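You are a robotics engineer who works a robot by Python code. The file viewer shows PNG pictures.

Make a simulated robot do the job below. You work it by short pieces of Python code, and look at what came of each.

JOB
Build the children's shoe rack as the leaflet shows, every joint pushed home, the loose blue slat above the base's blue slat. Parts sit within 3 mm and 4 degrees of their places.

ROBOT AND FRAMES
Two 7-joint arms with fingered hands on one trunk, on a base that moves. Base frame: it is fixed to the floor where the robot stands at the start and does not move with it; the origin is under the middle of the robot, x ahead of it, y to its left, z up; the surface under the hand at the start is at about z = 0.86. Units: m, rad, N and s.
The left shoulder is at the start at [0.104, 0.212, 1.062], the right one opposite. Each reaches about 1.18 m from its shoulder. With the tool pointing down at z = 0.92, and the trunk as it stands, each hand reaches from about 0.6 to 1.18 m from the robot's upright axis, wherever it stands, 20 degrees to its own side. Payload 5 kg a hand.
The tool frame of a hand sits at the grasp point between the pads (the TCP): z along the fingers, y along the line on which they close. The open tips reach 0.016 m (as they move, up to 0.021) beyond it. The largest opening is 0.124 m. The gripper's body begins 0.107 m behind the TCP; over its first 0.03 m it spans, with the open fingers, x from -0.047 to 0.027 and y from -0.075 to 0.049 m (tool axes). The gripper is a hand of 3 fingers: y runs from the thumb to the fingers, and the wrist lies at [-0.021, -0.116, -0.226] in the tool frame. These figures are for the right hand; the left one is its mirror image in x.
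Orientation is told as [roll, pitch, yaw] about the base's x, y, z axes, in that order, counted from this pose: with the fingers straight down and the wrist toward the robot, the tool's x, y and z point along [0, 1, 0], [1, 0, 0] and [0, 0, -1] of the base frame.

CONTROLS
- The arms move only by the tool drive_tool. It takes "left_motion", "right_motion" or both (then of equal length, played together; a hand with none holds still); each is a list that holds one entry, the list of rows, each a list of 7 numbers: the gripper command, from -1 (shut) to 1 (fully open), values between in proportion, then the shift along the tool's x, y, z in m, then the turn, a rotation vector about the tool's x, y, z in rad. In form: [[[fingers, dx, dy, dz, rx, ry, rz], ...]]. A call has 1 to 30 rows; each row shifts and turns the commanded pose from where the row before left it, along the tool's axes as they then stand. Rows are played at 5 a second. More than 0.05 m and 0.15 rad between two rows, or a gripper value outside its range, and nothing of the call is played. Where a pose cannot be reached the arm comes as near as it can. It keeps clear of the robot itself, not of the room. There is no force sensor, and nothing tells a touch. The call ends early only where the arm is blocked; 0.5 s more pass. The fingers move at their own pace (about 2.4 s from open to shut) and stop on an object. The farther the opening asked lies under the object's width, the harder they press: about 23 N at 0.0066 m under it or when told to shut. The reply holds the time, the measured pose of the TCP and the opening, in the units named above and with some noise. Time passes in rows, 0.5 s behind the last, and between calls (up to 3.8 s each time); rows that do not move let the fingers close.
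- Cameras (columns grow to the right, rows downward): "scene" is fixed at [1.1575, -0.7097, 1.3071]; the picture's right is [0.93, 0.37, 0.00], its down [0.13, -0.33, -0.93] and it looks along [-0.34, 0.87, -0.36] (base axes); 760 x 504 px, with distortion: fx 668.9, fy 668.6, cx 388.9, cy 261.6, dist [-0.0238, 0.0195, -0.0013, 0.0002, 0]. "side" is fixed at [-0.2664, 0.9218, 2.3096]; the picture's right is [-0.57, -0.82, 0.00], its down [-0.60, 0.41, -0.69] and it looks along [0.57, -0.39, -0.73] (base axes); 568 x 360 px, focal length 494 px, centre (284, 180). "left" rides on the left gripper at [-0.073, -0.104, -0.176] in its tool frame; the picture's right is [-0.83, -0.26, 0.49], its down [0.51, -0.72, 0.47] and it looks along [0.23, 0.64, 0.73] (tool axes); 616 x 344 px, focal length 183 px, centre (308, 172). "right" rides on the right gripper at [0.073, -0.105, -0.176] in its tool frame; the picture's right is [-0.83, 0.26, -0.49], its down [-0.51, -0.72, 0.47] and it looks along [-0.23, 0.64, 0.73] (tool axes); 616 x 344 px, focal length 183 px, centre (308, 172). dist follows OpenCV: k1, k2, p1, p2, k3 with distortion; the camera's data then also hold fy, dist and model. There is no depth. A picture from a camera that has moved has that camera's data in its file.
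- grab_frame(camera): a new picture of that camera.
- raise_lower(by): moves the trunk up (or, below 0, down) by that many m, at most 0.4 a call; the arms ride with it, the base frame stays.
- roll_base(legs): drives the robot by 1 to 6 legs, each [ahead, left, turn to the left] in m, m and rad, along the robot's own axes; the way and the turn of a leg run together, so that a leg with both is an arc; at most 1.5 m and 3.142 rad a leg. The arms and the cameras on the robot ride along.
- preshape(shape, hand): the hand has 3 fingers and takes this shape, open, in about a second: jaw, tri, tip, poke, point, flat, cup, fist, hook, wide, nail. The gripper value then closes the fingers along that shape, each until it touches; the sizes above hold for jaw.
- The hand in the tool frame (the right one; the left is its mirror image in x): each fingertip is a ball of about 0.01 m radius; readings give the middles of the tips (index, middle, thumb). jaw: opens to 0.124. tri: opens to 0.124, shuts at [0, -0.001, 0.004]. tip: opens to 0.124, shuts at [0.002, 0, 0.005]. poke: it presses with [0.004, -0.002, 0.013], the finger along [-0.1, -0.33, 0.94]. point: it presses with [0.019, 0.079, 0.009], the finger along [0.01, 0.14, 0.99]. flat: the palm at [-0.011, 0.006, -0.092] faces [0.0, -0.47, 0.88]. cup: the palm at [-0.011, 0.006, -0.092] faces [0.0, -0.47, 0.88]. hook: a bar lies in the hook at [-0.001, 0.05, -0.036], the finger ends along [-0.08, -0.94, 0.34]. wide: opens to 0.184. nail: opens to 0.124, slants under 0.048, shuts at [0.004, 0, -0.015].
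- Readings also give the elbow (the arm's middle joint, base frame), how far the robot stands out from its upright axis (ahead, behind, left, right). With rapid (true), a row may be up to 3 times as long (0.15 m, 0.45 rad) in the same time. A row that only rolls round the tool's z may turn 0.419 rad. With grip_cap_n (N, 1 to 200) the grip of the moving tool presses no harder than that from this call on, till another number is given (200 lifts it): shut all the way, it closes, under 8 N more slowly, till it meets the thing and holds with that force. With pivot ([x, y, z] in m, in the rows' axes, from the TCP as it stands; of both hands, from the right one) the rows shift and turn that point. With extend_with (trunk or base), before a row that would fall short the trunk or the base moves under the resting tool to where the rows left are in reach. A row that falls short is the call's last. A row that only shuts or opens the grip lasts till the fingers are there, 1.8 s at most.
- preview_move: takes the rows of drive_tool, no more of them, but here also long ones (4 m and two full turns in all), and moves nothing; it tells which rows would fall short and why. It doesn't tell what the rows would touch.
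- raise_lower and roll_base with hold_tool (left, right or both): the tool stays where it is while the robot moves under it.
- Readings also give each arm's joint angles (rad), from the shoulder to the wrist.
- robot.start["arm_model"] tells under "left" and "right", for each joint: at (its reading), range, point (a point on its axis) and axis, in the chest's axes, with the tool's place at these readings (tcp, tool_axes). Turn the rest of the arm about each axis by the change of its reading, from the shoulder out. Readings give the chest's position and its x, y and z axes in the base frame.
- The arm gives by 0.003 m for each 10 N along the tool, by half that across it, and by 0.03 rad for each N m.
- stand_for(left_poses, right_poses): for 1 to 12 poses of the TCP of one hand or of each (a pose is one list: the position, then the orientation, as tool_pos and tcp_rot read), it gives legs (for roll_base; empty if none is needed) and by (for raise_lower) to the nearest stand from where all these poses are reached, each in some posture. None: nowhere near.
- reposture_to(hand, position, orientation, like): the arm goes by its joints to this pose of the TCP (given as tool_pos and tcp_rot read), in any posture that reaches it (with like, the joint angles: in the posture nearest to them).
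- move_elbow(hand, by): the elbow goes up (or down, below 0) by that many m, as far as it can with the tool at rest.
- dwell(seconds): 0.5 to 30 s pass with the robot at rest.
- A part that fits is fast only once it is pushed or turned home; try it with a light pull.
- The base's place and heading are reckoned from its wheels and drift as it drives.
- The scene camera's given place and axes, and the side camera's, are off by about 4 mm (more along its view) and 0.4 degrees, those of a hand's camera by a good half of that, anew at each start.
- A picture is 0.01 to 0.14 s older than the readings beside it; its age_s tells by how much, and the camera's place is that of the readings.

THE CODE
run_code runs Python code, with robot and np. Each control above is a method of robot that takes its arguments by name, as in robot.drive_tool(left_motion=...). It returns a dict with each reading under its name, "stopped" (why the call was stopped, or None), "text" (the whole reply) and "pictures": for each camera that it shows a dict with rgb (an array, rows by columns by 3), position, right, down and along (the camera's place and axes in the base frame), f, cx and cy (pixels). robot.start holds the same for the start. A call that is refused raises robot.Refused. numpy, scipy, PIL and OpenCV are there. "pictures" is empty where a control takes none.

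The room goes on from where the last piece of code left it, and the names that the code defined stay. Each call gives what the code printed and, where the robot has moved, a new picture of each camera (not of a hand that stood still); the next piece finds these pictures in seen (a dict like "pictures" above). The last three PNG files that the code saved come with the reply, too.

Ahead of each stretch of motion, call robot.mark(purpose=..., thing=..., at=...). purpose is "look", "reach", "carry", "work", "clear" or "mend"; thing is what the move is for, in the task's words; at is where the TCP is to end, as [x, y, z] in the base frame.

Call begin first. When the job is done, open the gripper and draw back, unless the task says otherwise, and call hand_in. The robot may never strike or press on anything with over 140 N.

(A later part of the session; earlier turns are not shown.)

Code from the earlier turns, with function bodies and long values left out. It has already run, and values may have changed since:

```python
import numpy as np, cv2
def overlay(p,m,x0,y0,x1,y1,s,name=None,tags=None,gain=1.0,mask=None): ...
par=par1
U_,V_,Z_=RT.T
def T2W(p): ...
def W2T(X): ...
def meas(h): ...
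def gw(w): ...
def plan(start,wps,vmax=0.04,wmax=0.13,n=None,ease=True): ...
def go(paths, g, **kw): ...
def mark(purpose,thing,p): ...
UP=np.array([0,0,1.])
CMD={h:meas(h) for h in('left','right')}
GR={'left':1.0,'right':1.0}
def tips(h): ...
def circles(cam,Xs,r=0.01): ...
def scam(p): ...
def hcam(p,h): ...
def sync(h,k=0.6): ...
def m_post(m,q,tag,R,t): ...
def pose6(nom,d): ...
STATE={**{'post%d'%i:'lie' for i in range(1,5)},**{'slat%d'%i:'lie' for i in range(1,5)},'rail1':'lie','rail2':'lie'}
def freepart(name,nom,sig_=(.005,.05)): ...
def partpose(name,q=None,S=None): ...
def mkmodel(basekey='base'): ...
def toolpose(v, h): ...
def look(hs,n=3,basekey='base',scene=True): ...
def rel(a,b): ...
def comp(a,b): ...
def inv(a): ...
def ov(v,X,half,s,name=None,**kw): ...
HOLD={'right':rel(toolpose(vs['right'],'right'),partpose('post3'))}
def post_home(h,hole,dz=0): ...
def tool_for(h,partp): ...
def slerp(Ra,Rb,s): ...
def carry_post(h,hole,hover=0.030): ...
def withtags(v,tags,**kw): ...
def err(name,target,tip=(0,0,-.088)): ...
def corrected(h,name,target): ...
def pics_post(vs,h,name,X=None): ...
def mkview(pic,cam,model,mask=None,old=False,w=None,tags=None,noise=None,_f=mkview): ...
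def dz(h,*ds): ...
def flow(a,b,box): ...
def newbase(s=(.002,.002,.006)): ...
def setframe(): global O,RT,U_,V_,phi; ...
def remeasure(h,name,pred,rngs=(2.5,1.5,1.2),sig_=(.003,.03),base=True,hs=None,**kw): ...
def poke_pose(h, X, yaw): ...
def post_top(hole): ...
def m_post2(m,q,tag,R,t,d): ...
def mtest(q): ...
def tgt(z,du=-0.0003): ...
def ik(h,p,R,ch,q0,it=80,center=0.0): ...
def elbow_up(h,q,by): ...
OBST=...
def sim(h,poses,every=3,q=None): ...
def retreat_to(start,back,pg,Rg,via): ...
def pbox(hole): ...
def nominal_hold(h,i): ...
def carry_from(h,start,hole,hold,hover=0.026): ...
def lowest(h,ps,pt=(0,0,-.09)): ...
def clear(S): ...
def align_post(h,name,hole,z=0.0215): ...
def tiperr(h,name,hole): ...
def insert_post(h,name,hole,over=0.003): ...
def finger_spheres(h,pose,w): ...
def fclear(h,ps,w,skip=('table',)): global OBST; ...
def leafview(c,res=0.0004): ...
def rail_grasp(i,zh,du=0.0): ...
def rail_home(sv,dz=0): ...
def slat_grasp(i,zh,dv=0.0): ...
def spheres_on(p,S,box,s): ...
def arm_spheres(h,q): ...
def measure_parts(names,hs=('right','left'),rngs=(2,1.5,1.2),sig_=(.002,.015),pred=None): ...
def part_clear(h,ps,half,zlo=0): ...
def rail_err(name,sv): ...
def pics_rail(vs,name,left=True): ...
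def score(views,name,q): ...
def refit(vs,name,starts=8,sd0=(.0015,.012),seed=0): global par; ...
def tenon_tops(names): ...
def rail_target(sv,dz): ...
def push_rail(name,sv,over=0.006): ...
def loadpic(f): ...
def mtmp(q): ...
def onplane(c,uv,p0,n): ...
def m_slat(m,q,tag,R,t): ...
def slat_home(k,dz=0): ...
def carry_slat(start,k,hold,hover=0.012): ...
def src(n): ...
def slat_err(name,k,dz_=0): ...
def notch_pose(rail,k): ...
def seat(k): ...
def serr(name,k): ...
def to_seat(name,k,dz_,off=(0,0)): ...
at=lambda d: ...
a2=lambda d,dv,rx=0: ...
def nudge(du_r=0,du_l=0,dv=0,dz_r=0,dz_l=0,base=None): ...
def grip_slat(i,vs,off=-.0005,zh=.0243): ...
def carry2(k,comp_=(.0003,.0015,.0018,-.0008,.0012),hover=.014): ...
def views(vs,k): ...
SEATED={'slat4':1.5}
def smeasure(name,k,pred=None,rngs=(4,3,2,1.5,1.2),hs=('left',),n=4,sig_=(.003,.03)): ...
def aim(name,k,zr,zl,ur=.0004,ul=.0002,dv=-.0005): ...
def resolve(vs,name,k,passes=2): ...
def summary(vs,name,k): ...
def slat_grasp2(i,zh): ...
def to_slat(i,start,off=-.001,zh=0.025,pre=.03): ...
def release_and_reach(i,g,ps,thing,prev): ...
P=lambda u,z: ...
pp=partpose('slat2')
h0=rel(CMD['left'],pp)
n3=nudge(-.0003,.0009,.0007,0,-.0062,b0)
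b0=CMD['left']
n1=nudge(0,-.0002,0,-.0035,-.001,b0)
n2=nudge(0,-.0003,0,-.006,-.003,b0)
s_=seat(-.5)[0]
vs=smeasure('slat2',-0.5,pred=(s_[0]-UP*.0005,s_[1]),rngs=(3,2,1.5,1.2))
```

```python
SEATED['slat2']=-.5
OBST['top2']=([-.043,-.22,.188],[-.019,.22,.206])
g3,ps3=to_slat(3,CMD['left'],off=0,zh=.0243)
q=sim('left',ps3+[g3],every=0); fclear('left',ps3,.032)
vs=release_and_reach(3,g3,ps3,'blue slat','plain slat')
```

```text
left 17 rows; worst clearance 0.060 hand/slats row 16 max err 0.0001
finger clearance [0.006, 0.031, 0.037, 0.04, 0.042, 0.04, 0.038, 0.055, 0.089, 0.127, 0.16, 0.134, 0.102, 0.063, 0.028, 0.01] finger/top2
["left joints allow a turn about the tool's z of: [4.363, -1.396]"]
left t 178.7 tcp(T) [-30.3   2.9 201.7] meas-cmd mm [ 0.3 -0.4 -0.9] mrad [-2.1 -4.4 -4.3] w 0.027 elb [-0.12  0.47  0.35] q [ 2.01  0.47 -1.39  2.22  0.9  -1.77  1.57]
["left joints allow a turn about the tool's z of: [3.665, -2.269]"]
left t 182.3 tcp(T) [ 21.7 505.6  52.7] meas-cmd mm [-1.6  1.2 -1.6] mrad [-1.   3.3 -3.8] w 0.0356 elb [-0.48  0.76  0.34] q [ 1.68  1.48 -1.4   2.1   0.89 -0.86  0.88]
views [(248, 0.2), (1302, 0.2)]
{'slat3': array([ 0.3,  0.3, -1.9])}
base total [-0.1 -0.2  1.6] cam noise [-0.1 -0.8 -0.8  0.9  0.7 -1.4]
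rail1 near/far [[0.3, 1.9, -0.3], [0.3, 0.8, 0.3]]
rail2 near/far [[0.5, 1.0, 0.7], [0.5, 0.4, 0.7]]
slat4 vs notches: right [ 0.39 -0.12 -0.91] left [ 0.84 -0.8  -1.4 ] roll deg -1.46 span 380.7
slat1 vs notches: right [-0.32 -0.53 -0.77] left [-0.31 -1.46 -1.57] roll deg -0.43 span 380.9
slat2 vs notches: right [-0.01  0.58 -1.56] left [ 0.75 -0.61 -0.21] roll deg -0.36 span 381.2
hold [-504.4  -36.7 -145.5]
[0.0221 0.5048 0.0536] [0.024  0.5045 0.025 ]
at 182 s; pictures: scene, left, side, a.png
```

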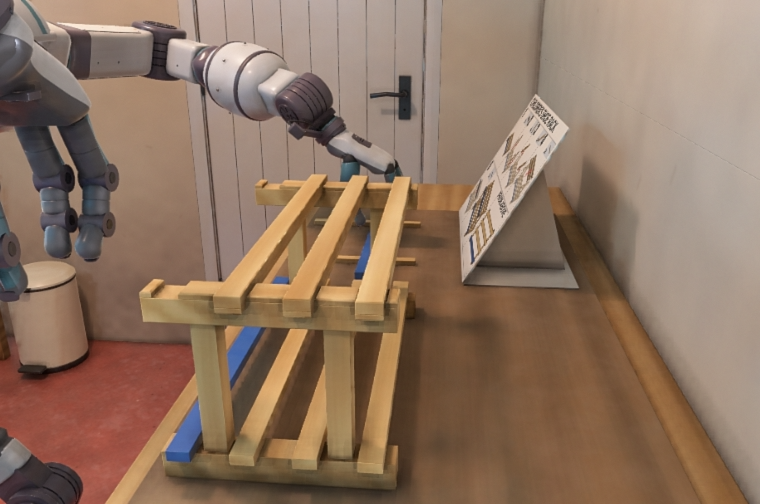

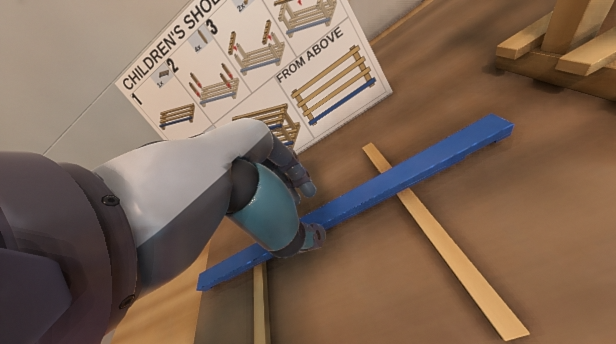

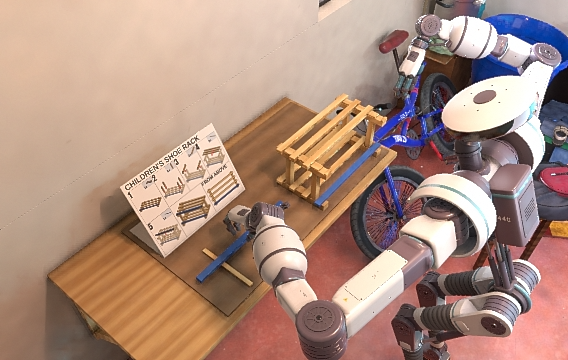

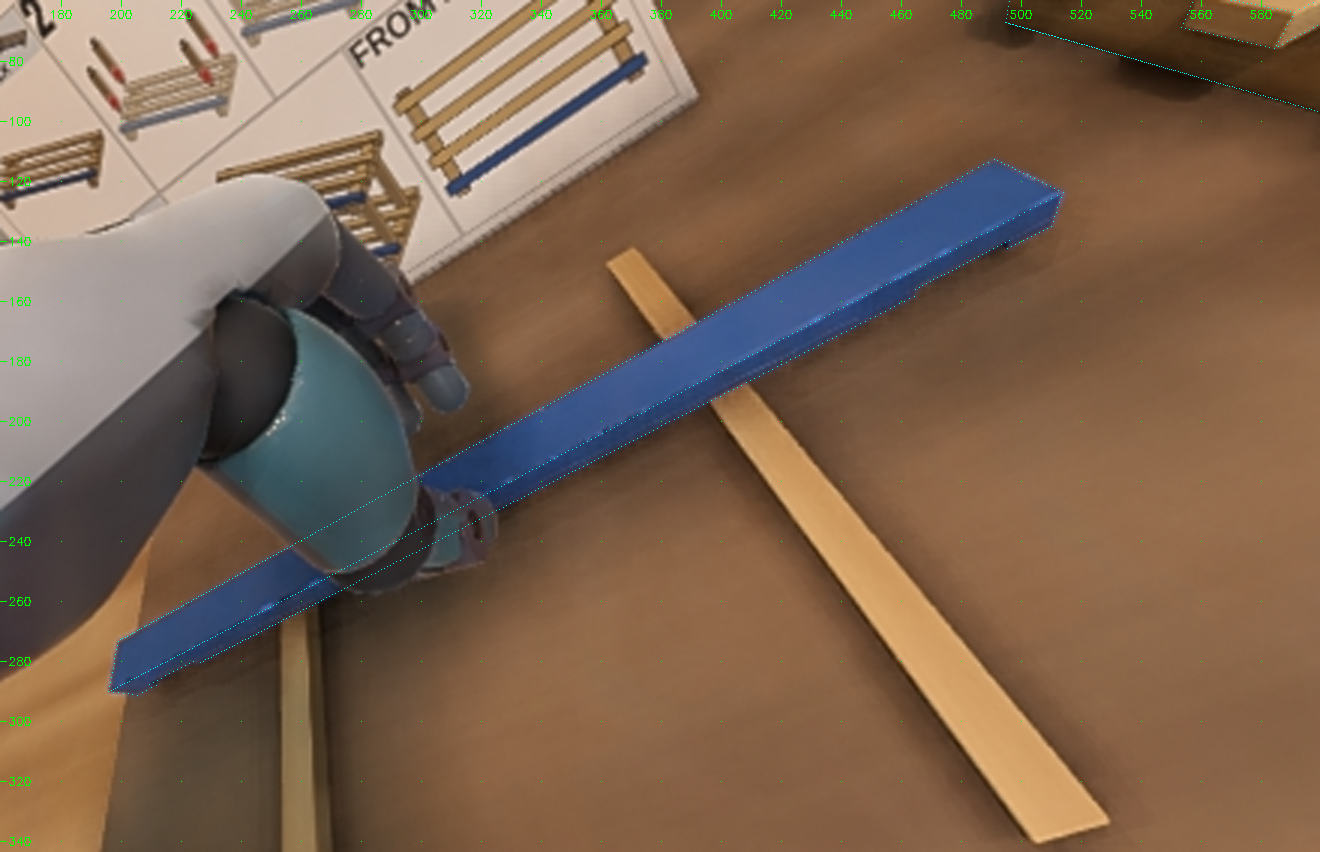

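```python
slat_grasp_up=slat_grasp
g=slat_grasp2(3,.0243); tp=toolpose(vs['left'],'left')
tgt=(CMD['left'][0]+(g[0]+U_*0.0-tp[0]),g[1])
go({'left':plan(CMD['left'],[tgt],vmax=.02)},{'left':GR['left']})
go({'left':dz('left',0)},{'left':-1})
print(W2T(tips('left')).round(4))
p0=partpose('slat3')
vs=remeasure('left','slat3',(p0[0]-U_*.0005,p0[1]),rngs=(4,3,2,1.5,1.2),base=False,hs=['left'])
err('slat3',p0,tip=(0,-.19,0)); err('slat3',p0,tip=(0,.19,0))
v=vs['left']; overlay(v['cam'](par),v['model'](par),160,60,600,344,3,'a.png')
psc=carry2(-1.5,comp_=(0.0003,0,.001,0.001,0.001),hover=.015)
sim('left',psc,every=4); part_clear('left',psc,(.012,.22),-.009); fclear('left',psc,.02)
pr,Rr=meas('right'); print('right tips',W2T(tips('right')).round(3))
print('min dist slat end - right hand',min(np.linalg.norm(c-(comp(psc[-1],HOLD['left'])[0]-V_*.22))-r for c,r,_ in finger_spheres('right',(pr,Rr),.052)))
```

```text
["left joints allow a turn about the tool's z of: [3.665, -2.269]"]
left t 183.3 tcp(T) [ 23.1 505.3  24.5] meas-cmd mm [-2.4  1.1 -0.5] mrad [-2.   2.3 -1. ] w 0.0356 elb [-0.48  0.76  0.34] q [ 1.72  1.47 -1.51  2.08  0.83 -0.82  0.93]
["left joints allow a turn about the tool's z of: [3.665, -2.269]"]
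left t 184.7 tcp(T) [ 23.2 505.2  24.3] meas-cmd mm [-2.3  1.1 -0.7] mrad [-2.   2.3 -1. ] w 0.0199 elb [-0.48  0.76  0.34] q [ 1.72  1.47 -1.51  2.08  0.83 -0.82  0.93]
[[0.0401 0.4977 0.0208]
 [0.0406 0.5212 0.0212]
 [0.0016 0.5054 0.0191]]
views [(222, 0.17), (1287, 0.2)]
  moved vs pred [ -0.8   0.6   0.1   0.3 -17.4   0.8] sd [ 0.5  0.5  0.6  3.2 18.8  2.4]
  hold [ 1.6 -1.   6.4] noise [ 0.3 -1.  -1.4  1.6  1.8 -1. ]
slat3 tip-home mm [-1.18  0.6   0.06] centre [-1.33  0.6   0.13] rot deg [ 0.02 -1.    0.05]
slat3 tip-home mm [-1.48  0.6   0.2 ] centre [-1.33  0.6   0.13] rot deg [ 0.02 -1.    0.05]
3 tcp [0.024 0.495 0.145] e0.000 q [ 1.87  1.49 -1.4   2.14  1.06 -1.02  0.8 ] m0.38 dq0.07 elb [-0.48  0.76  0.36] clr 0.181 hand/slats
7 tcp [0.004 0.404 0.245] e0.000 q [ 2.01  1.36 -1.29  2.24  1.15 -1.31  0.93] m0.27 dq0.08 elb [-0.42  0.75  0.37] clr 0.202 hand/top1
11 tcp [-0.031  0.257  0.255] e0.000 q [ 2.06  1.08 -1.29  2.37  1.1  -1.56  1.26] m0.14 dq0.08 elb [-0.3   0.69  0.38] clr 0.118 hand/top2
15 tcp [-0.079  0.113  0.251] e0.000 q [ 2.16  0.73 -1.39  2.41  1.09 -1.74  1.61] m0.10 dq0.09 elb [-0.18  0.57  0.41] clr 0.111 hand/top2
19 tcp [-0.091 -0.001  0.224] e0.000 q [ 2.26  0.44 -1.57  2.31  1.09 -1.72  1.84] m0.20 dq0.04 elb [-0.12  0.45  0.46] clr 0.089 hand/top2
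21 tcp [-0.091 -0.001  0.22 ] e0.000 q [ 2.3   0.44 -1.62  2.31  1.1  -1.68  1.87] m0.20 dq0.02 elb [-0.13  0.45  0.48] clr 0.085 hand/top2
left 22 rows; worst clearance 0.076 hand/slats row 0 max err 0.0001
part clearance [0.066, 0.066, 0.08, 0.076, 0.051, 0.03, 0.016, 0.023, 0.027, 0.03, 0.033, 0.034, 0.033, 0.033, 0.034, 0.037, 0.034, 0.03, 0.018, 0.009, 0.005, 0.005]
finger clearance [-0.004, 0.027, 0.064, 0.102, 0.138, 0.172, 0.194, 0.167, 0.133, 0.1, 0.069, 0.043, 0.034, 0.033, 0.032, 0.033, 0.035, 0.034, 0.025, 0.02, 0.019, 0.019] finger/slats
right tips [[-0.14  -0.273  0.267]
 [-0.115 -0.272  0.266]
 [-0.133 -0.345  0.267]]
min dist slat end - right hand 0.0675678722508359
at 185 s; pictures: scene, left, side, a.png
```

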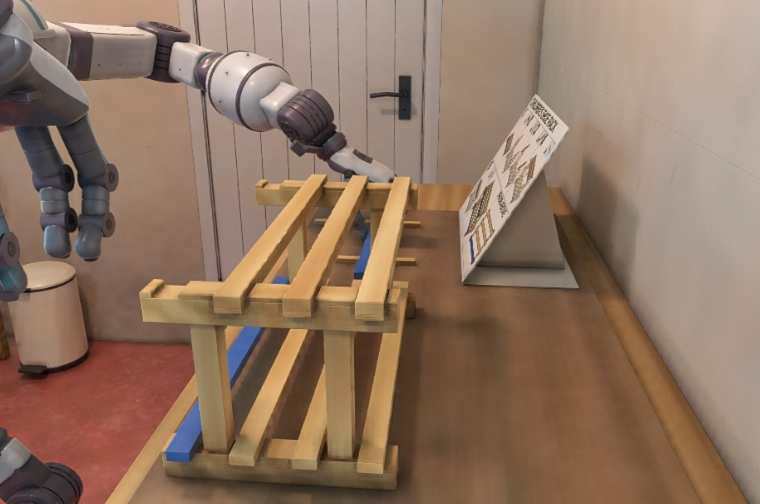

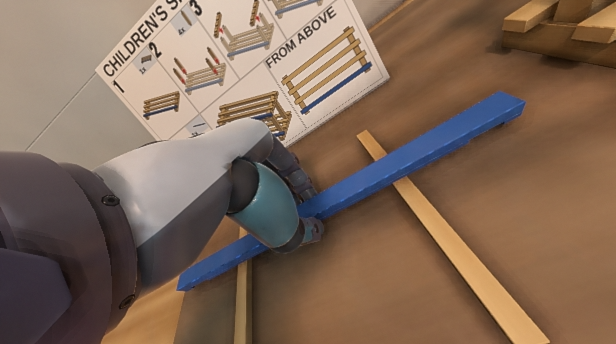

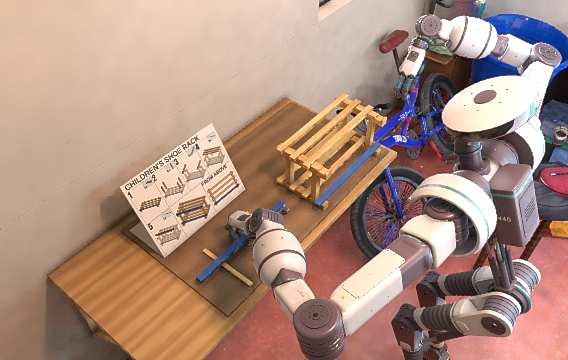

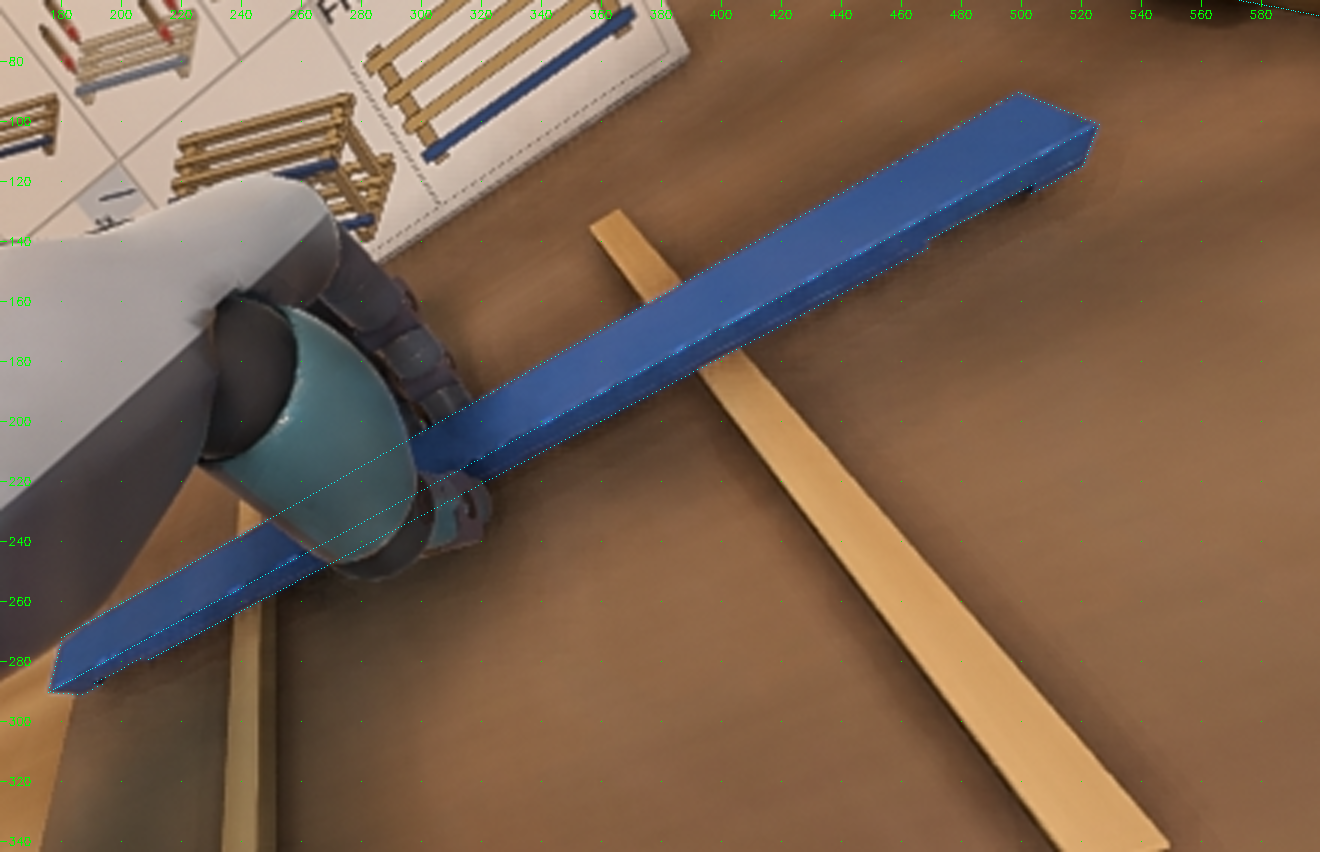

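```python
e=psc[-1]; st_=CMD['left']; a=W2T(st_[0]); b=W2T(e[0])
psc=plan(st_,[(T2W([a[0],a[1]-.001,.11]),st_[1]),(T2W([a[0]-.008,a[1]-.04,.245]),slerp(st_[1],e[1],.3)),(T2W([a[0]+(b[0]-a[0])*.45,.26,.268]),e[1]),(T2W([b[0],.04,b[2]+.028]),e[1]),(e[0]+UP*.004,e[1])],vmax=.04)+[e,e]
sim('left',psc,every=0); part_clear('left',psc,(.012,.22),-.009)
mark('carry','blue slat',e[0]-UP*.016)
go({'left':psc},{'left':-1})
vs=smeasure('slat3',-1.5,pred=comp(meas('left'),HOLD['left']),rngs=(4,3,2,1.5,1.2)); views(vs,-1.5)
```

```text
left 22 rows; worst clearance 0.076 hand/slats row 0 max err 0.0001
part clearance [0.066, 0.067, 0.083, 0.08, 0.055, 0.041, 0.031, 0.035, 0.041, 0.043, 0.046, 0.047, 0.046, 0.045, 0.043, 0.044, 0.04, 0.033, 0.019, 0.009, 0.005, 0.005]
["left joints allow a turn about the tool's z of: [4.712, -1.222]"]
left t 189.3 tcp(T) [-92.1  -1.3 219.7] meas-cmd mm [-0.9 -0.8 -0.2] mrad [0.7 0.3 0.4] w 0.0185 elb [-0.12  0.45  0.44] q [ 2.22  0.44 -1.54  2.32  1.07 -1.75  1.83]
views [(750, 0.18), (1292, 0.2)]
base total [-0.  -0.2  1.3]
rail1 near/far [[0.7, 1.8, -0.5], [0.7, 0.8, 0.3]]
rail2 near/far [[0.2, 1.2, 0.6], [0.2, 0.7, 0.6]]
slat4 vs notches: right [ 0.72 -0.44 -0.78] left [ 0.39 -0.82 -1.62] roll deg -1.49 span 380.4
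slat1 vs notches: right [-0.05 -0.75 -0.73] left [-0.7  -1.39 -1.68] roll deg -0.48 span 380.6
slat2 vs notches: right [ 0.38  0.11 -1.43] left [ 0.38 -0.78 -0.11] roll deg -0.39 span 380.9
slat3 vs notches: right [-5.77 -1.53 17.83] left [ 2.26 -2.76 16.53] roll deg -0.67 span 381.1
hold [ 1.  -2.3  5.6]
at 189 s; pictures: scene, left, side, a.png
```

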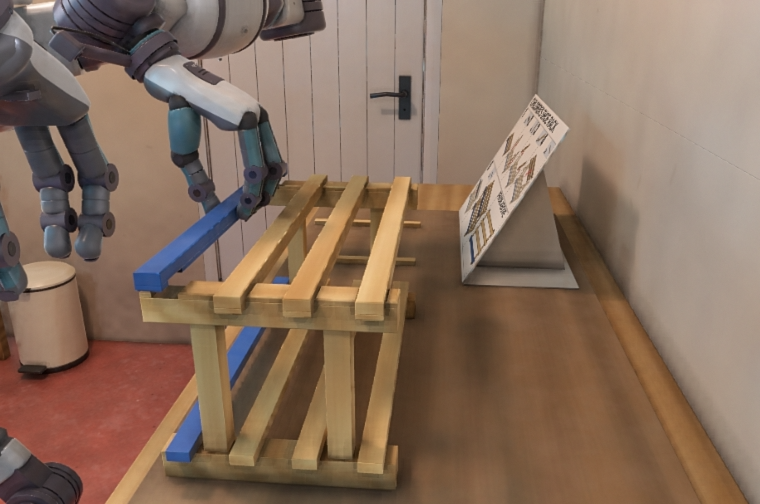

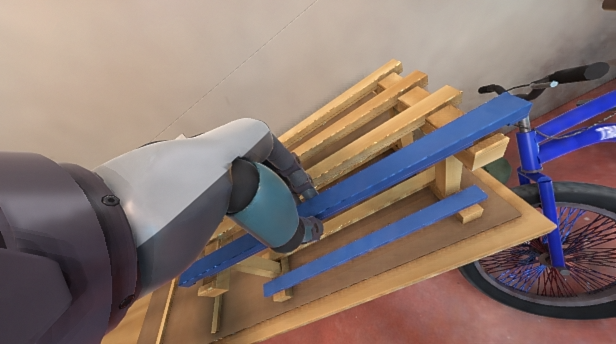

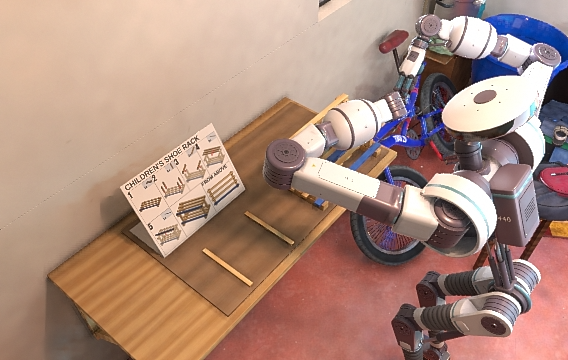

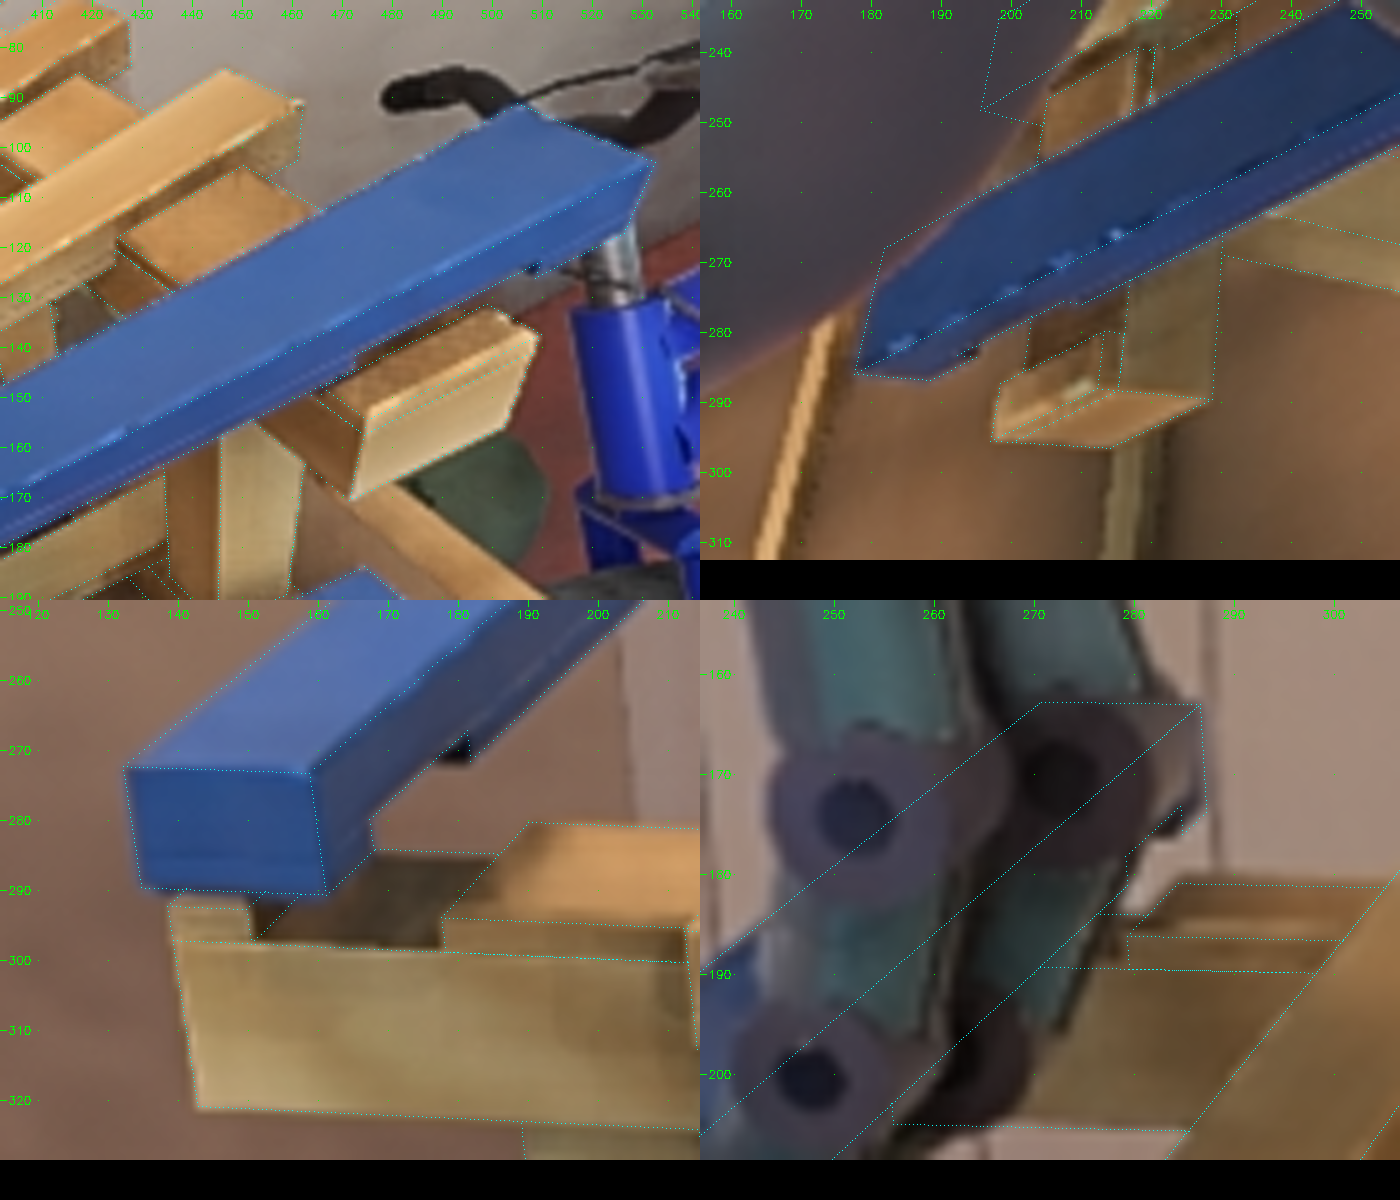

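```python
pp=partpose('slat3'); h0=rel(CMD['left'],pp); b0=CMD['left']
n1=nudge(.0061,-.0023,.0016,-.0068,-.005,b0)
go({'left':[n1,n1,n1]},{'left':-1})
vs=smeasure('slat3',-1.5,pred=comp(CMD['left'],h0),rngs=(4,3,2,1.5,1.2)); views(vs,-1.5)
```

```text
["left joints allow a turn about the tool's z of: [4.712, -1.222]"]
left t 190.0 tcp(T) [-88.8   0.8 214.6] meas-cmd mm [ 0.5 -0.2  0.6] mrad [-3.  -1.8 -3.7] w 0.0176 elb [-0.12  0.45  0.44] q [ 2.21  0.44 -1.54  2.31  1.06 -1.76  1.84]
views [(758, 0.2), (1270, 0.2)]
base total [-0.  -0.2  1.4]
rail1 near/far [[0.8, 1.4, -0.5], [0.8, 0.6, 0.4]]
rail2 near/far [[0.1, 1.2, 0.7], [0.1, 0.7, 0.6]]
slat4 vs notches: right [ 0.79 -0.54 -0.74] left [ 0.34 -0.81 -1.73] roll deg -1.51 span 380.3
slat1 vs notches: right [-0.01 -0.69 -0.77] left [-0.78 -1.13 -1.84] roll deg -0.55 span 380.4
slat2 vs notches: right [ 0.49 -0.07 -1.38] left [ 0.27 -0.68 -0.18] roll deg -0.40 span 380.6
slat3 vs notches: right [ 2.68 -0.85 11.35] left [-1.09 -1.64 11.09] roll deg -1.24 span 380.8
hold [-0.1 -2.4  6.4]
at 190 s; pictures: scene, left, side, a.png
```

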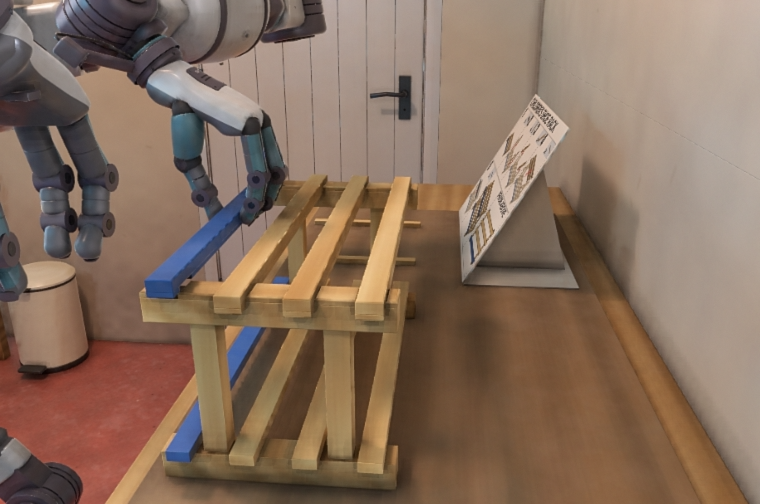

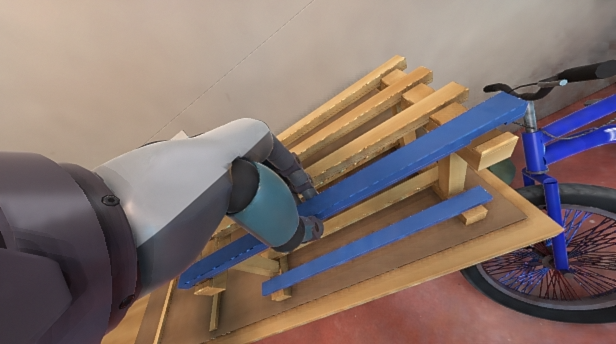

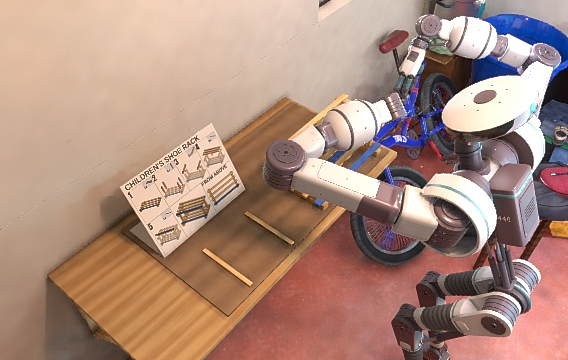

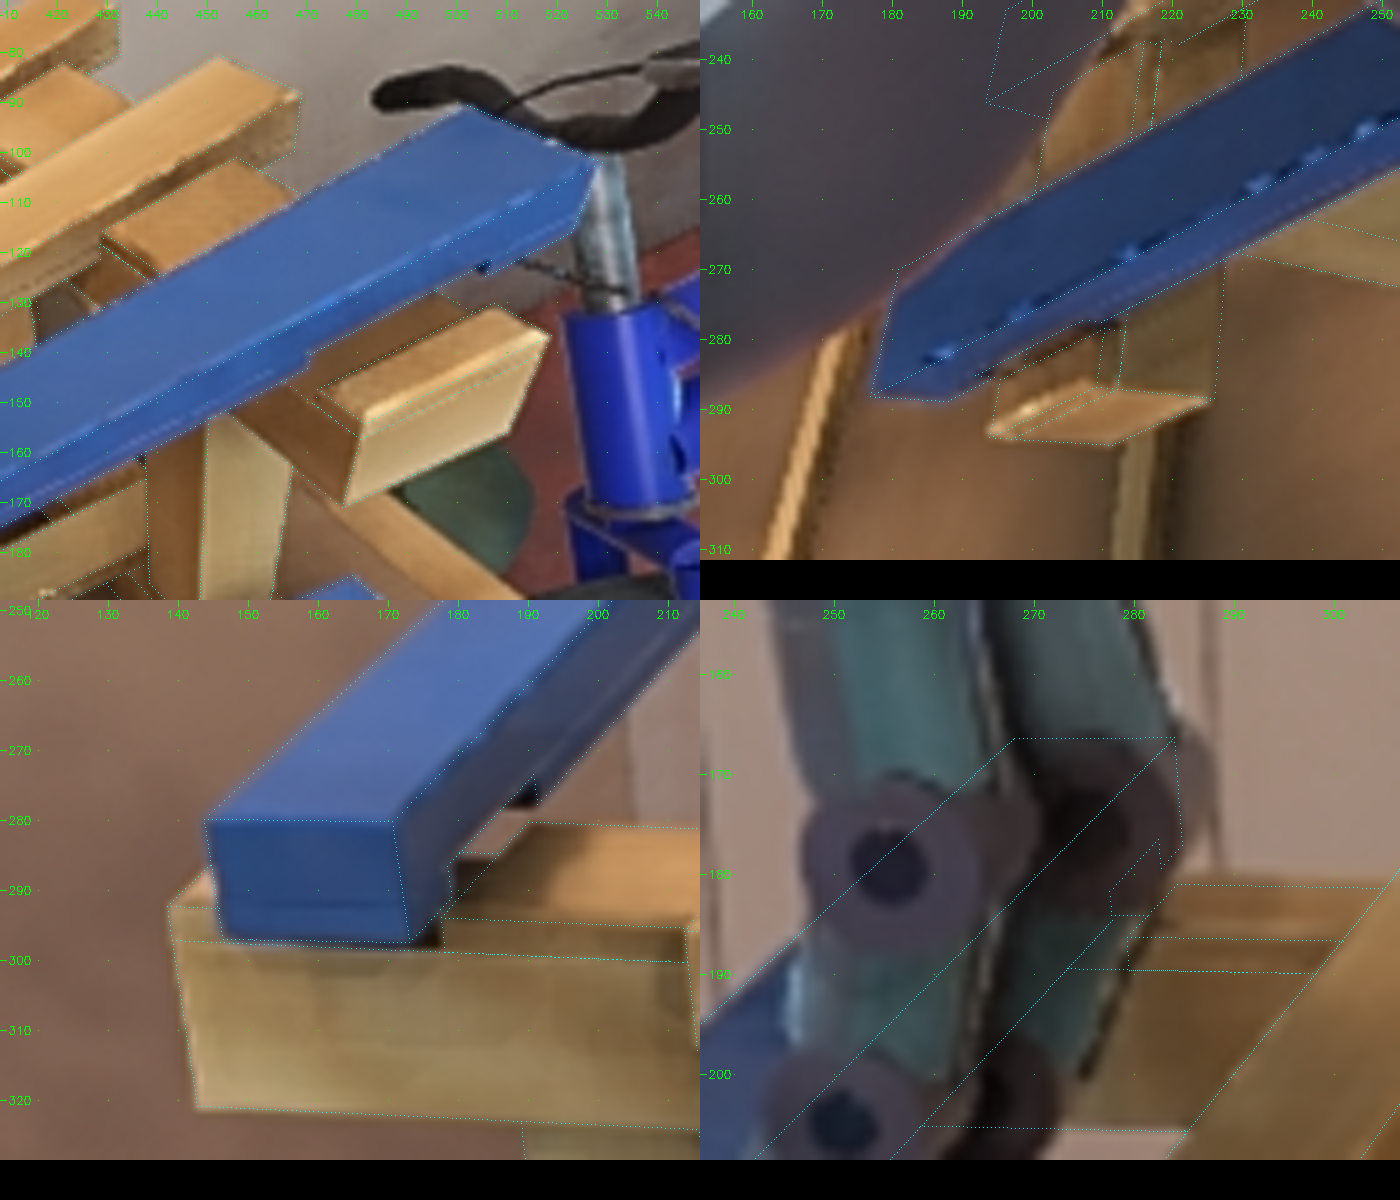

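```python
pp=partpose('slat3'); h0=rel(CMD['left'],pp); b0=CMD['left']
n1=nudge(-.0024,.0011,.0007,-.001,0,b0); n2=nudge(-.0024,.0011,.0007,-.0043,-.0005,b0)
go({'left':[n1,n2,n2]},{'left':-1})
vs=smeasure('slat3',-1.5,pred=comp(CMD['left'],h0),rngs=(4,3,2,1.5,1.2)); views(vs,-1.5)
```

```text
["left joints allow a turn about the tool's z of: [4.712, -1.222]"]
left t 191.1 tcp(T) [-89.5   2.8 209.2] meas-cmd mm [ 0.4  1.1 -2.4] mrad [ 3.9  2.5 -3.3] w 0.0176 elb [-0.11  0.45  0.44] q [ 2.21  0.44 -1.55  2.31  1.06 -1.77  1.83]
views [(813, 0.18), (1262, 0.2)]
base total [-0.  -0.2  1.3]
rail1 near/far [[0.7, 1.7, -0.4], [0.7, 0.7, 0.4]]
rail2 near/far [[0.2, 1.3, 0.6], [0.2, 0.7, 0.7]]
slat4 vs notches: right [ 0.78 -0.59 -0.72] left [ 0.28 -0.95 -1.42] roll deg -1.53 span 380.4
slat1 vs notches: right [ 0.02 -0.82 -0.69] left [-0.69 -1.37 -1.55] roll deg -0.63 span 380.5
slat2 vs notches: right [ 0.53 -0.33 -1.27] left [ 0.38 -1.06 -0.07] roll deg -0.41 span 380.7
slat3 vs notches: right [ 0.26 -0.35  4.58] left [ 0.1  -1.31 10.92] roll deg -1.32 span 380.9
hold [-0.7 -1.8  3. ]
at 191 s; pictures: scene, left, side, a.png
```

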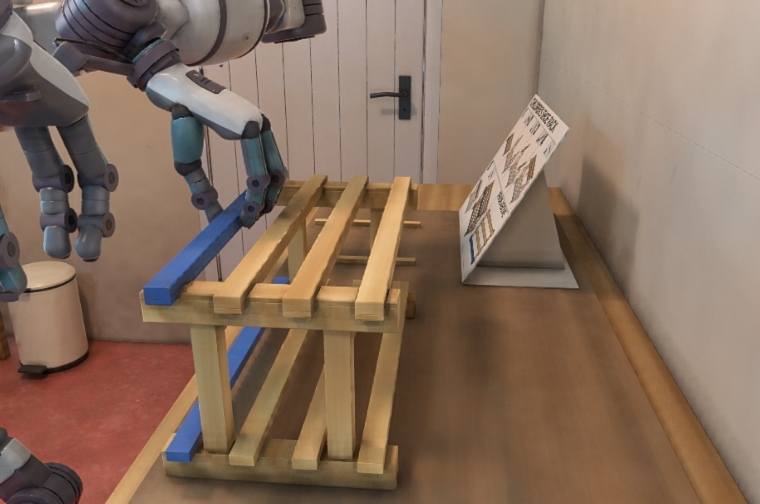

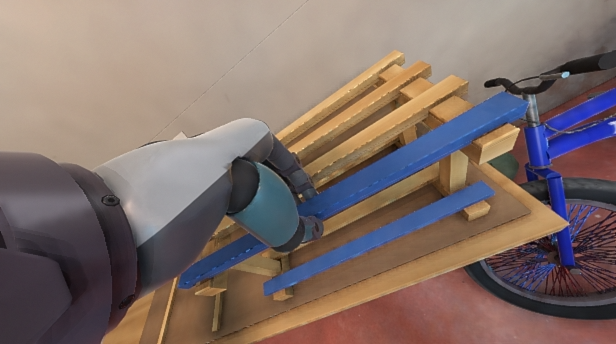

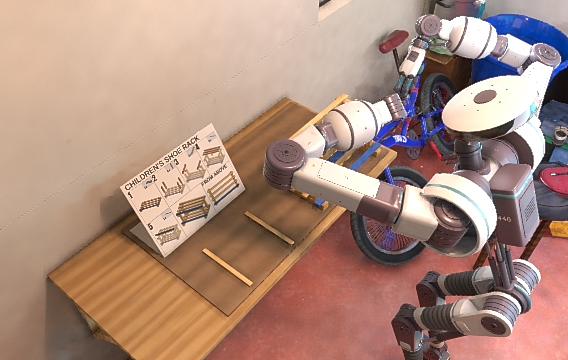

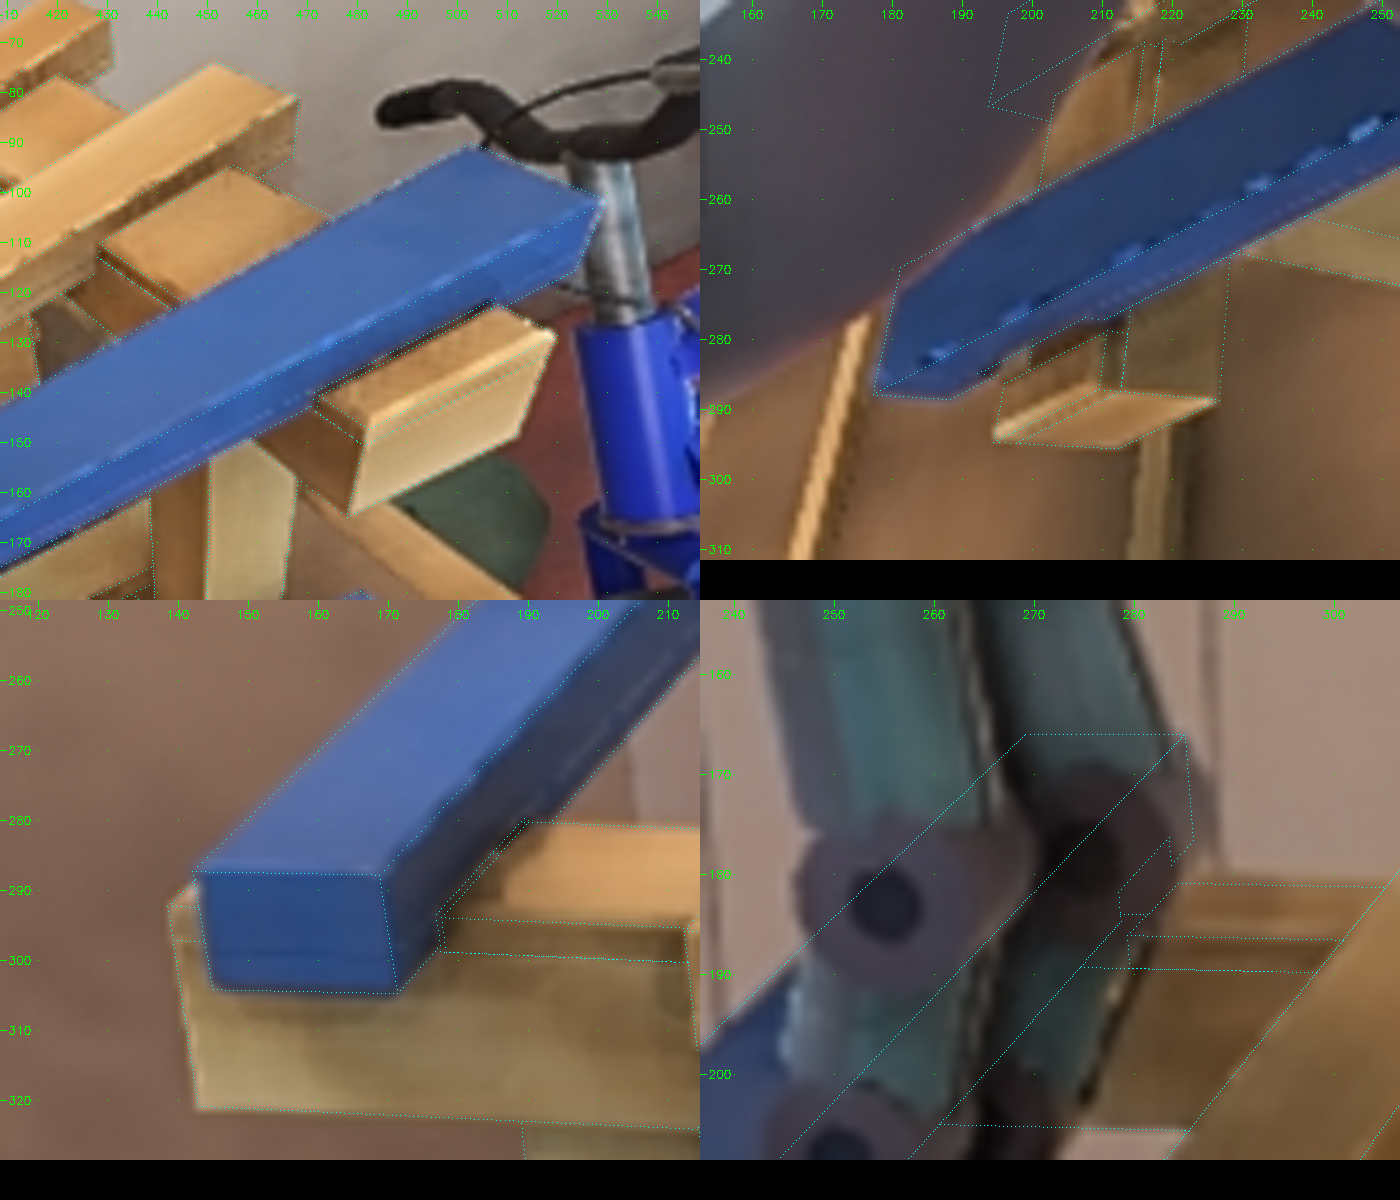

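```python
pp=partpose('slat3'); h0=rel(CMD['left'],pp); b0=CMD['left']
mark('work','blue slat',b0[0]-UP*.009)
n1=nudge(0,0,.00015,-.002,-.0025,b0); n2=nudge(0,0,.00015,-.003,-.006,b0); n3=nudge(0,0,.00015,-.004,-.0098,b0)
go({'left':[n1,n2,n3]},{'left':-1})
vs=smeasure('slat3',-1.5,pred=comp(CMD['left'],h0),rngs=(4,3,2,1.5,1.2)); views(vs,-1.5)
```

```text
["left joints allow a turn about the tool's z of: [4.712, -1.222]"]
left t 192.6 tcp(T) [-90.6   2.  203.8] meas-cmd mm [-0.7  0.1 -0.9] mrad [ 2.3 -0.7 -2.4] w 0.0176 elb [-0.12  0.45  0.43] q [ 2.19  0.44 -1.56  2.32  1.03 -1.75  1.84]
views [(801, 0.2), (1264, 0.19)]
base total [-0.  -0.2  1.3]
rail1 near/far [[0.8, 1.5, -0.4], [0.8, 0.6, 0.3]]
rail2 near/far [[0.1, 1.4, 0.6], [0.1, 0.8, 0.6]]
slat4 vs notches: right [ 0.79 -0.78 -0.68] left [ 0.13 -1.05 -1.67] roll deg -1.55 span 380.3
slat1 vs notches: right [ 0.02 -0.9  -0.66] left [-0.72 -1.32 -1.33] roll deg -0.69 span 380.4
slat2 vs notches: right [ 0.53 -0.33 -1.24] left [ 0.21 -0.89 -0.08] roll deg -0.43 span 380.6
slat3 vs notches: right [ 0.31 -0.6   1.01] left [-0.27 -1.31  0.9 ] roll deg -1.84 span 380.7
hold [-0.8 -1.5  5.6]
at 193 s; pictures: scene, left, side, a.png
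```

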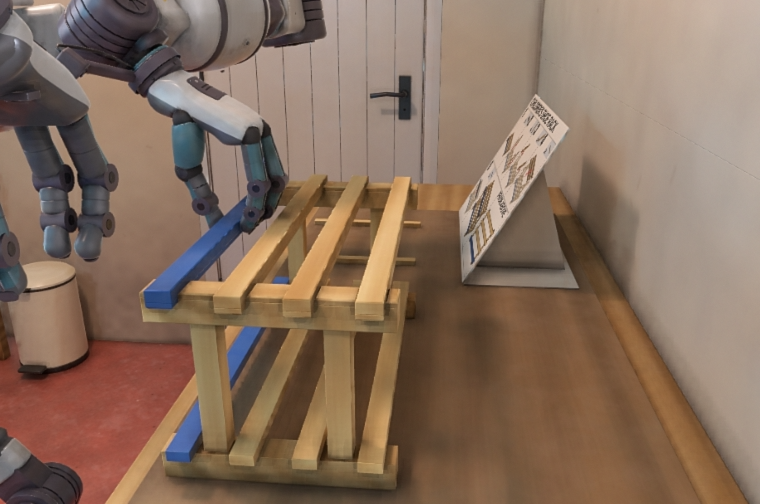

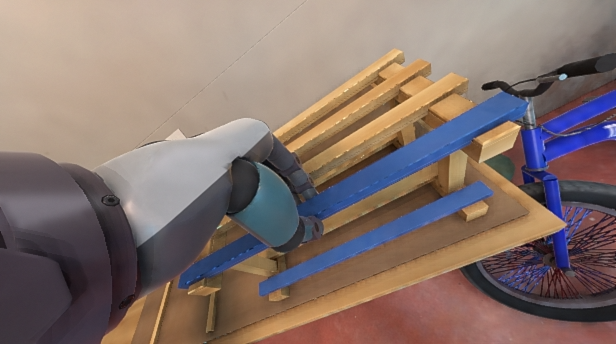

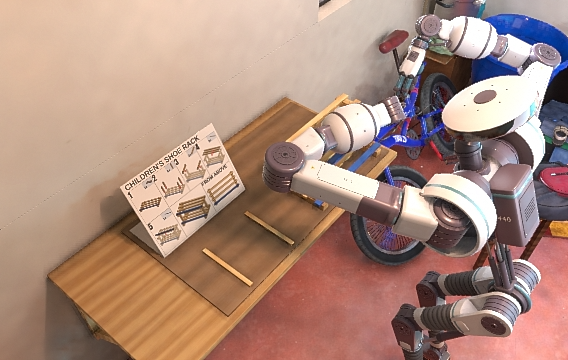

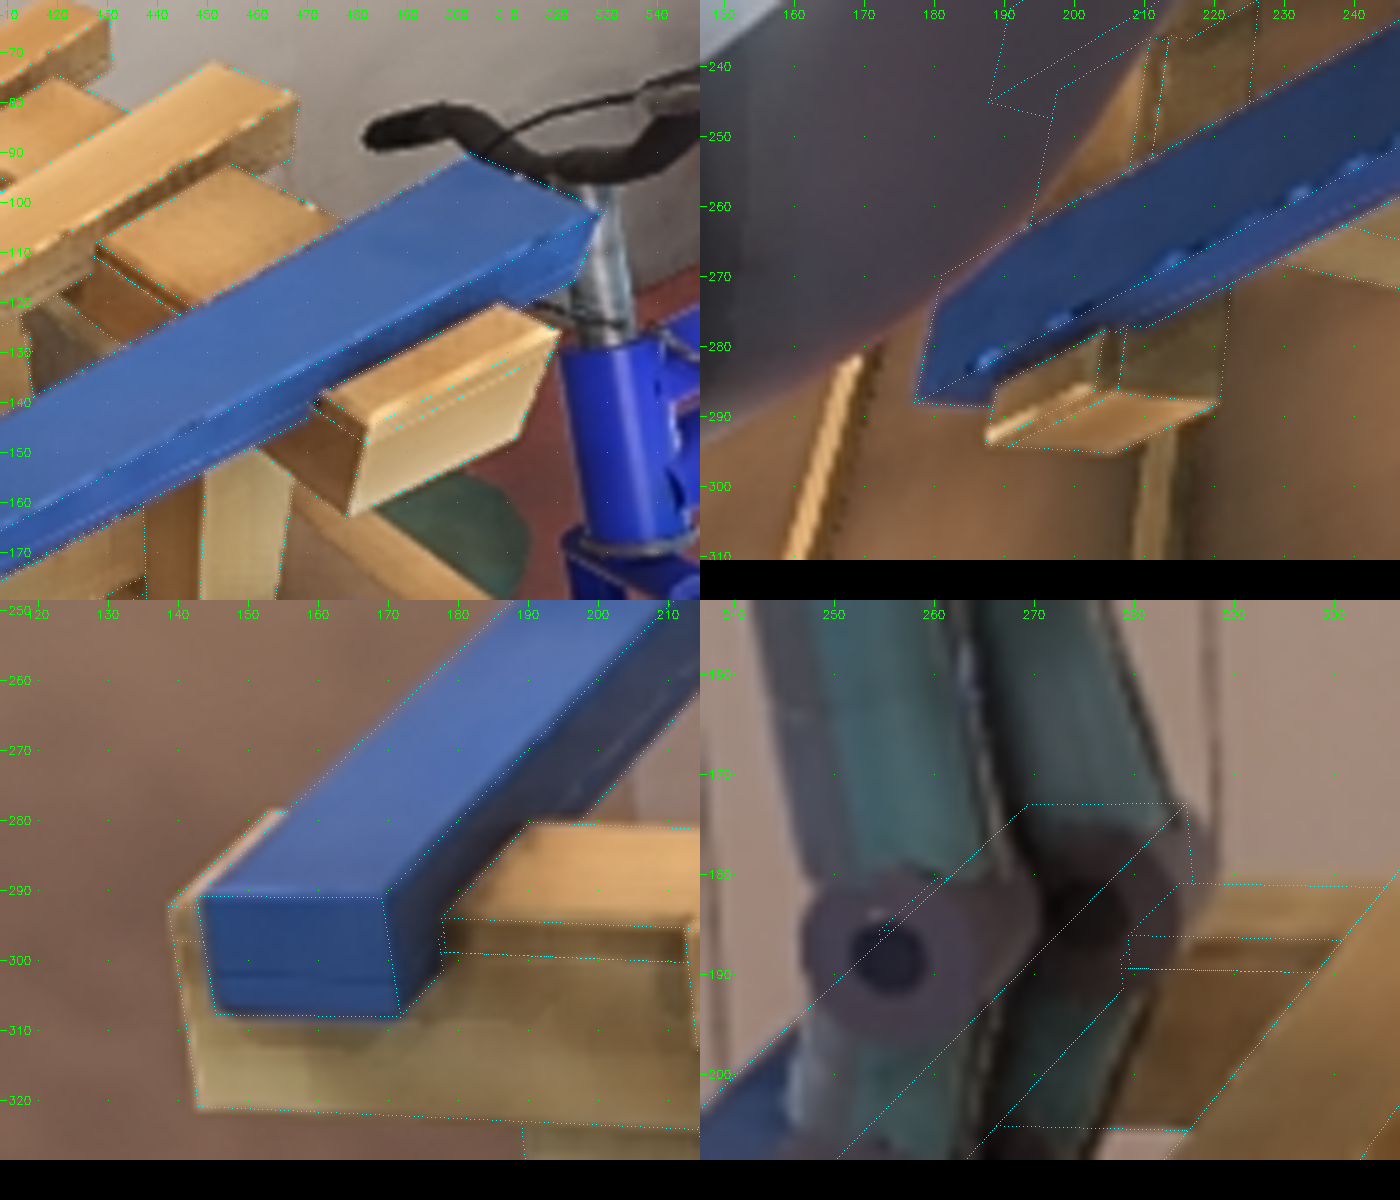

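```python
b0=CMD['left']
n1=nudge(0,0,-.0007,-.002,-.002,b0); n2=nudge(0,0,-.0011,-.0042,-.0042,b0)
go({'left':[n1,n2]},{'left':-1})
s_=seat(-1.5)[0]
vs=smeasure('slat3',-1.5,pred=(s_[0]-UP*.0007-V_*.001,s_[1]),rngs=(3,2,1.5,1.2)); views(vs,-1.5)
```

```text
["left joints allow a turn about the tool's z of: [4.712, -1.222]"]
left t 193.4 tcp(T) [-90.3   0.  201.9] meas-cmd mm [-0.3 -0.8  1.4] mrad [ 2.3 -0.7 -2.4] w 0.0176 elb [-0.12  0.45  0.43] q [ 2.19  0.44 -1.56  2.32  1.03 -1.76  1.84]
views [(766, 0.21), (1274, 0.19)]
base total [-0.  -0.2  1.1]
rail1 near/far [[0.5, 1.5, -0.5], [0.5, 0.6, 0.3]]
rail2 near/far [[0.9, -0.4, 1.3], [0.9, 0.1, 0.9]]
slat4 vs notches: right [ 0.02 -0.26 -0.85] left [ 0.26 -0.99 -1.8 ] roll deg -1.58 span 380.7
slat1 vs notches: right [-0.95  0.14 -1.14] left [-0.69 -1.32 -1.68] roll deg -0.79 span 381.5
slat2 vs notches: right [-0.61  1.59 -2.22] left [ 0.24 -0.6  -0.28] roll deg -0.52 span 382.2
slat3 vs notches: right [-0.97  1.57 -2.49] left [-0.22 -1.36 -0.18] roll deg -0.86 span 382.9
hold [ 1.3 -2.3  6.7]
at 193 s; pictures: scene, side, a.png
```

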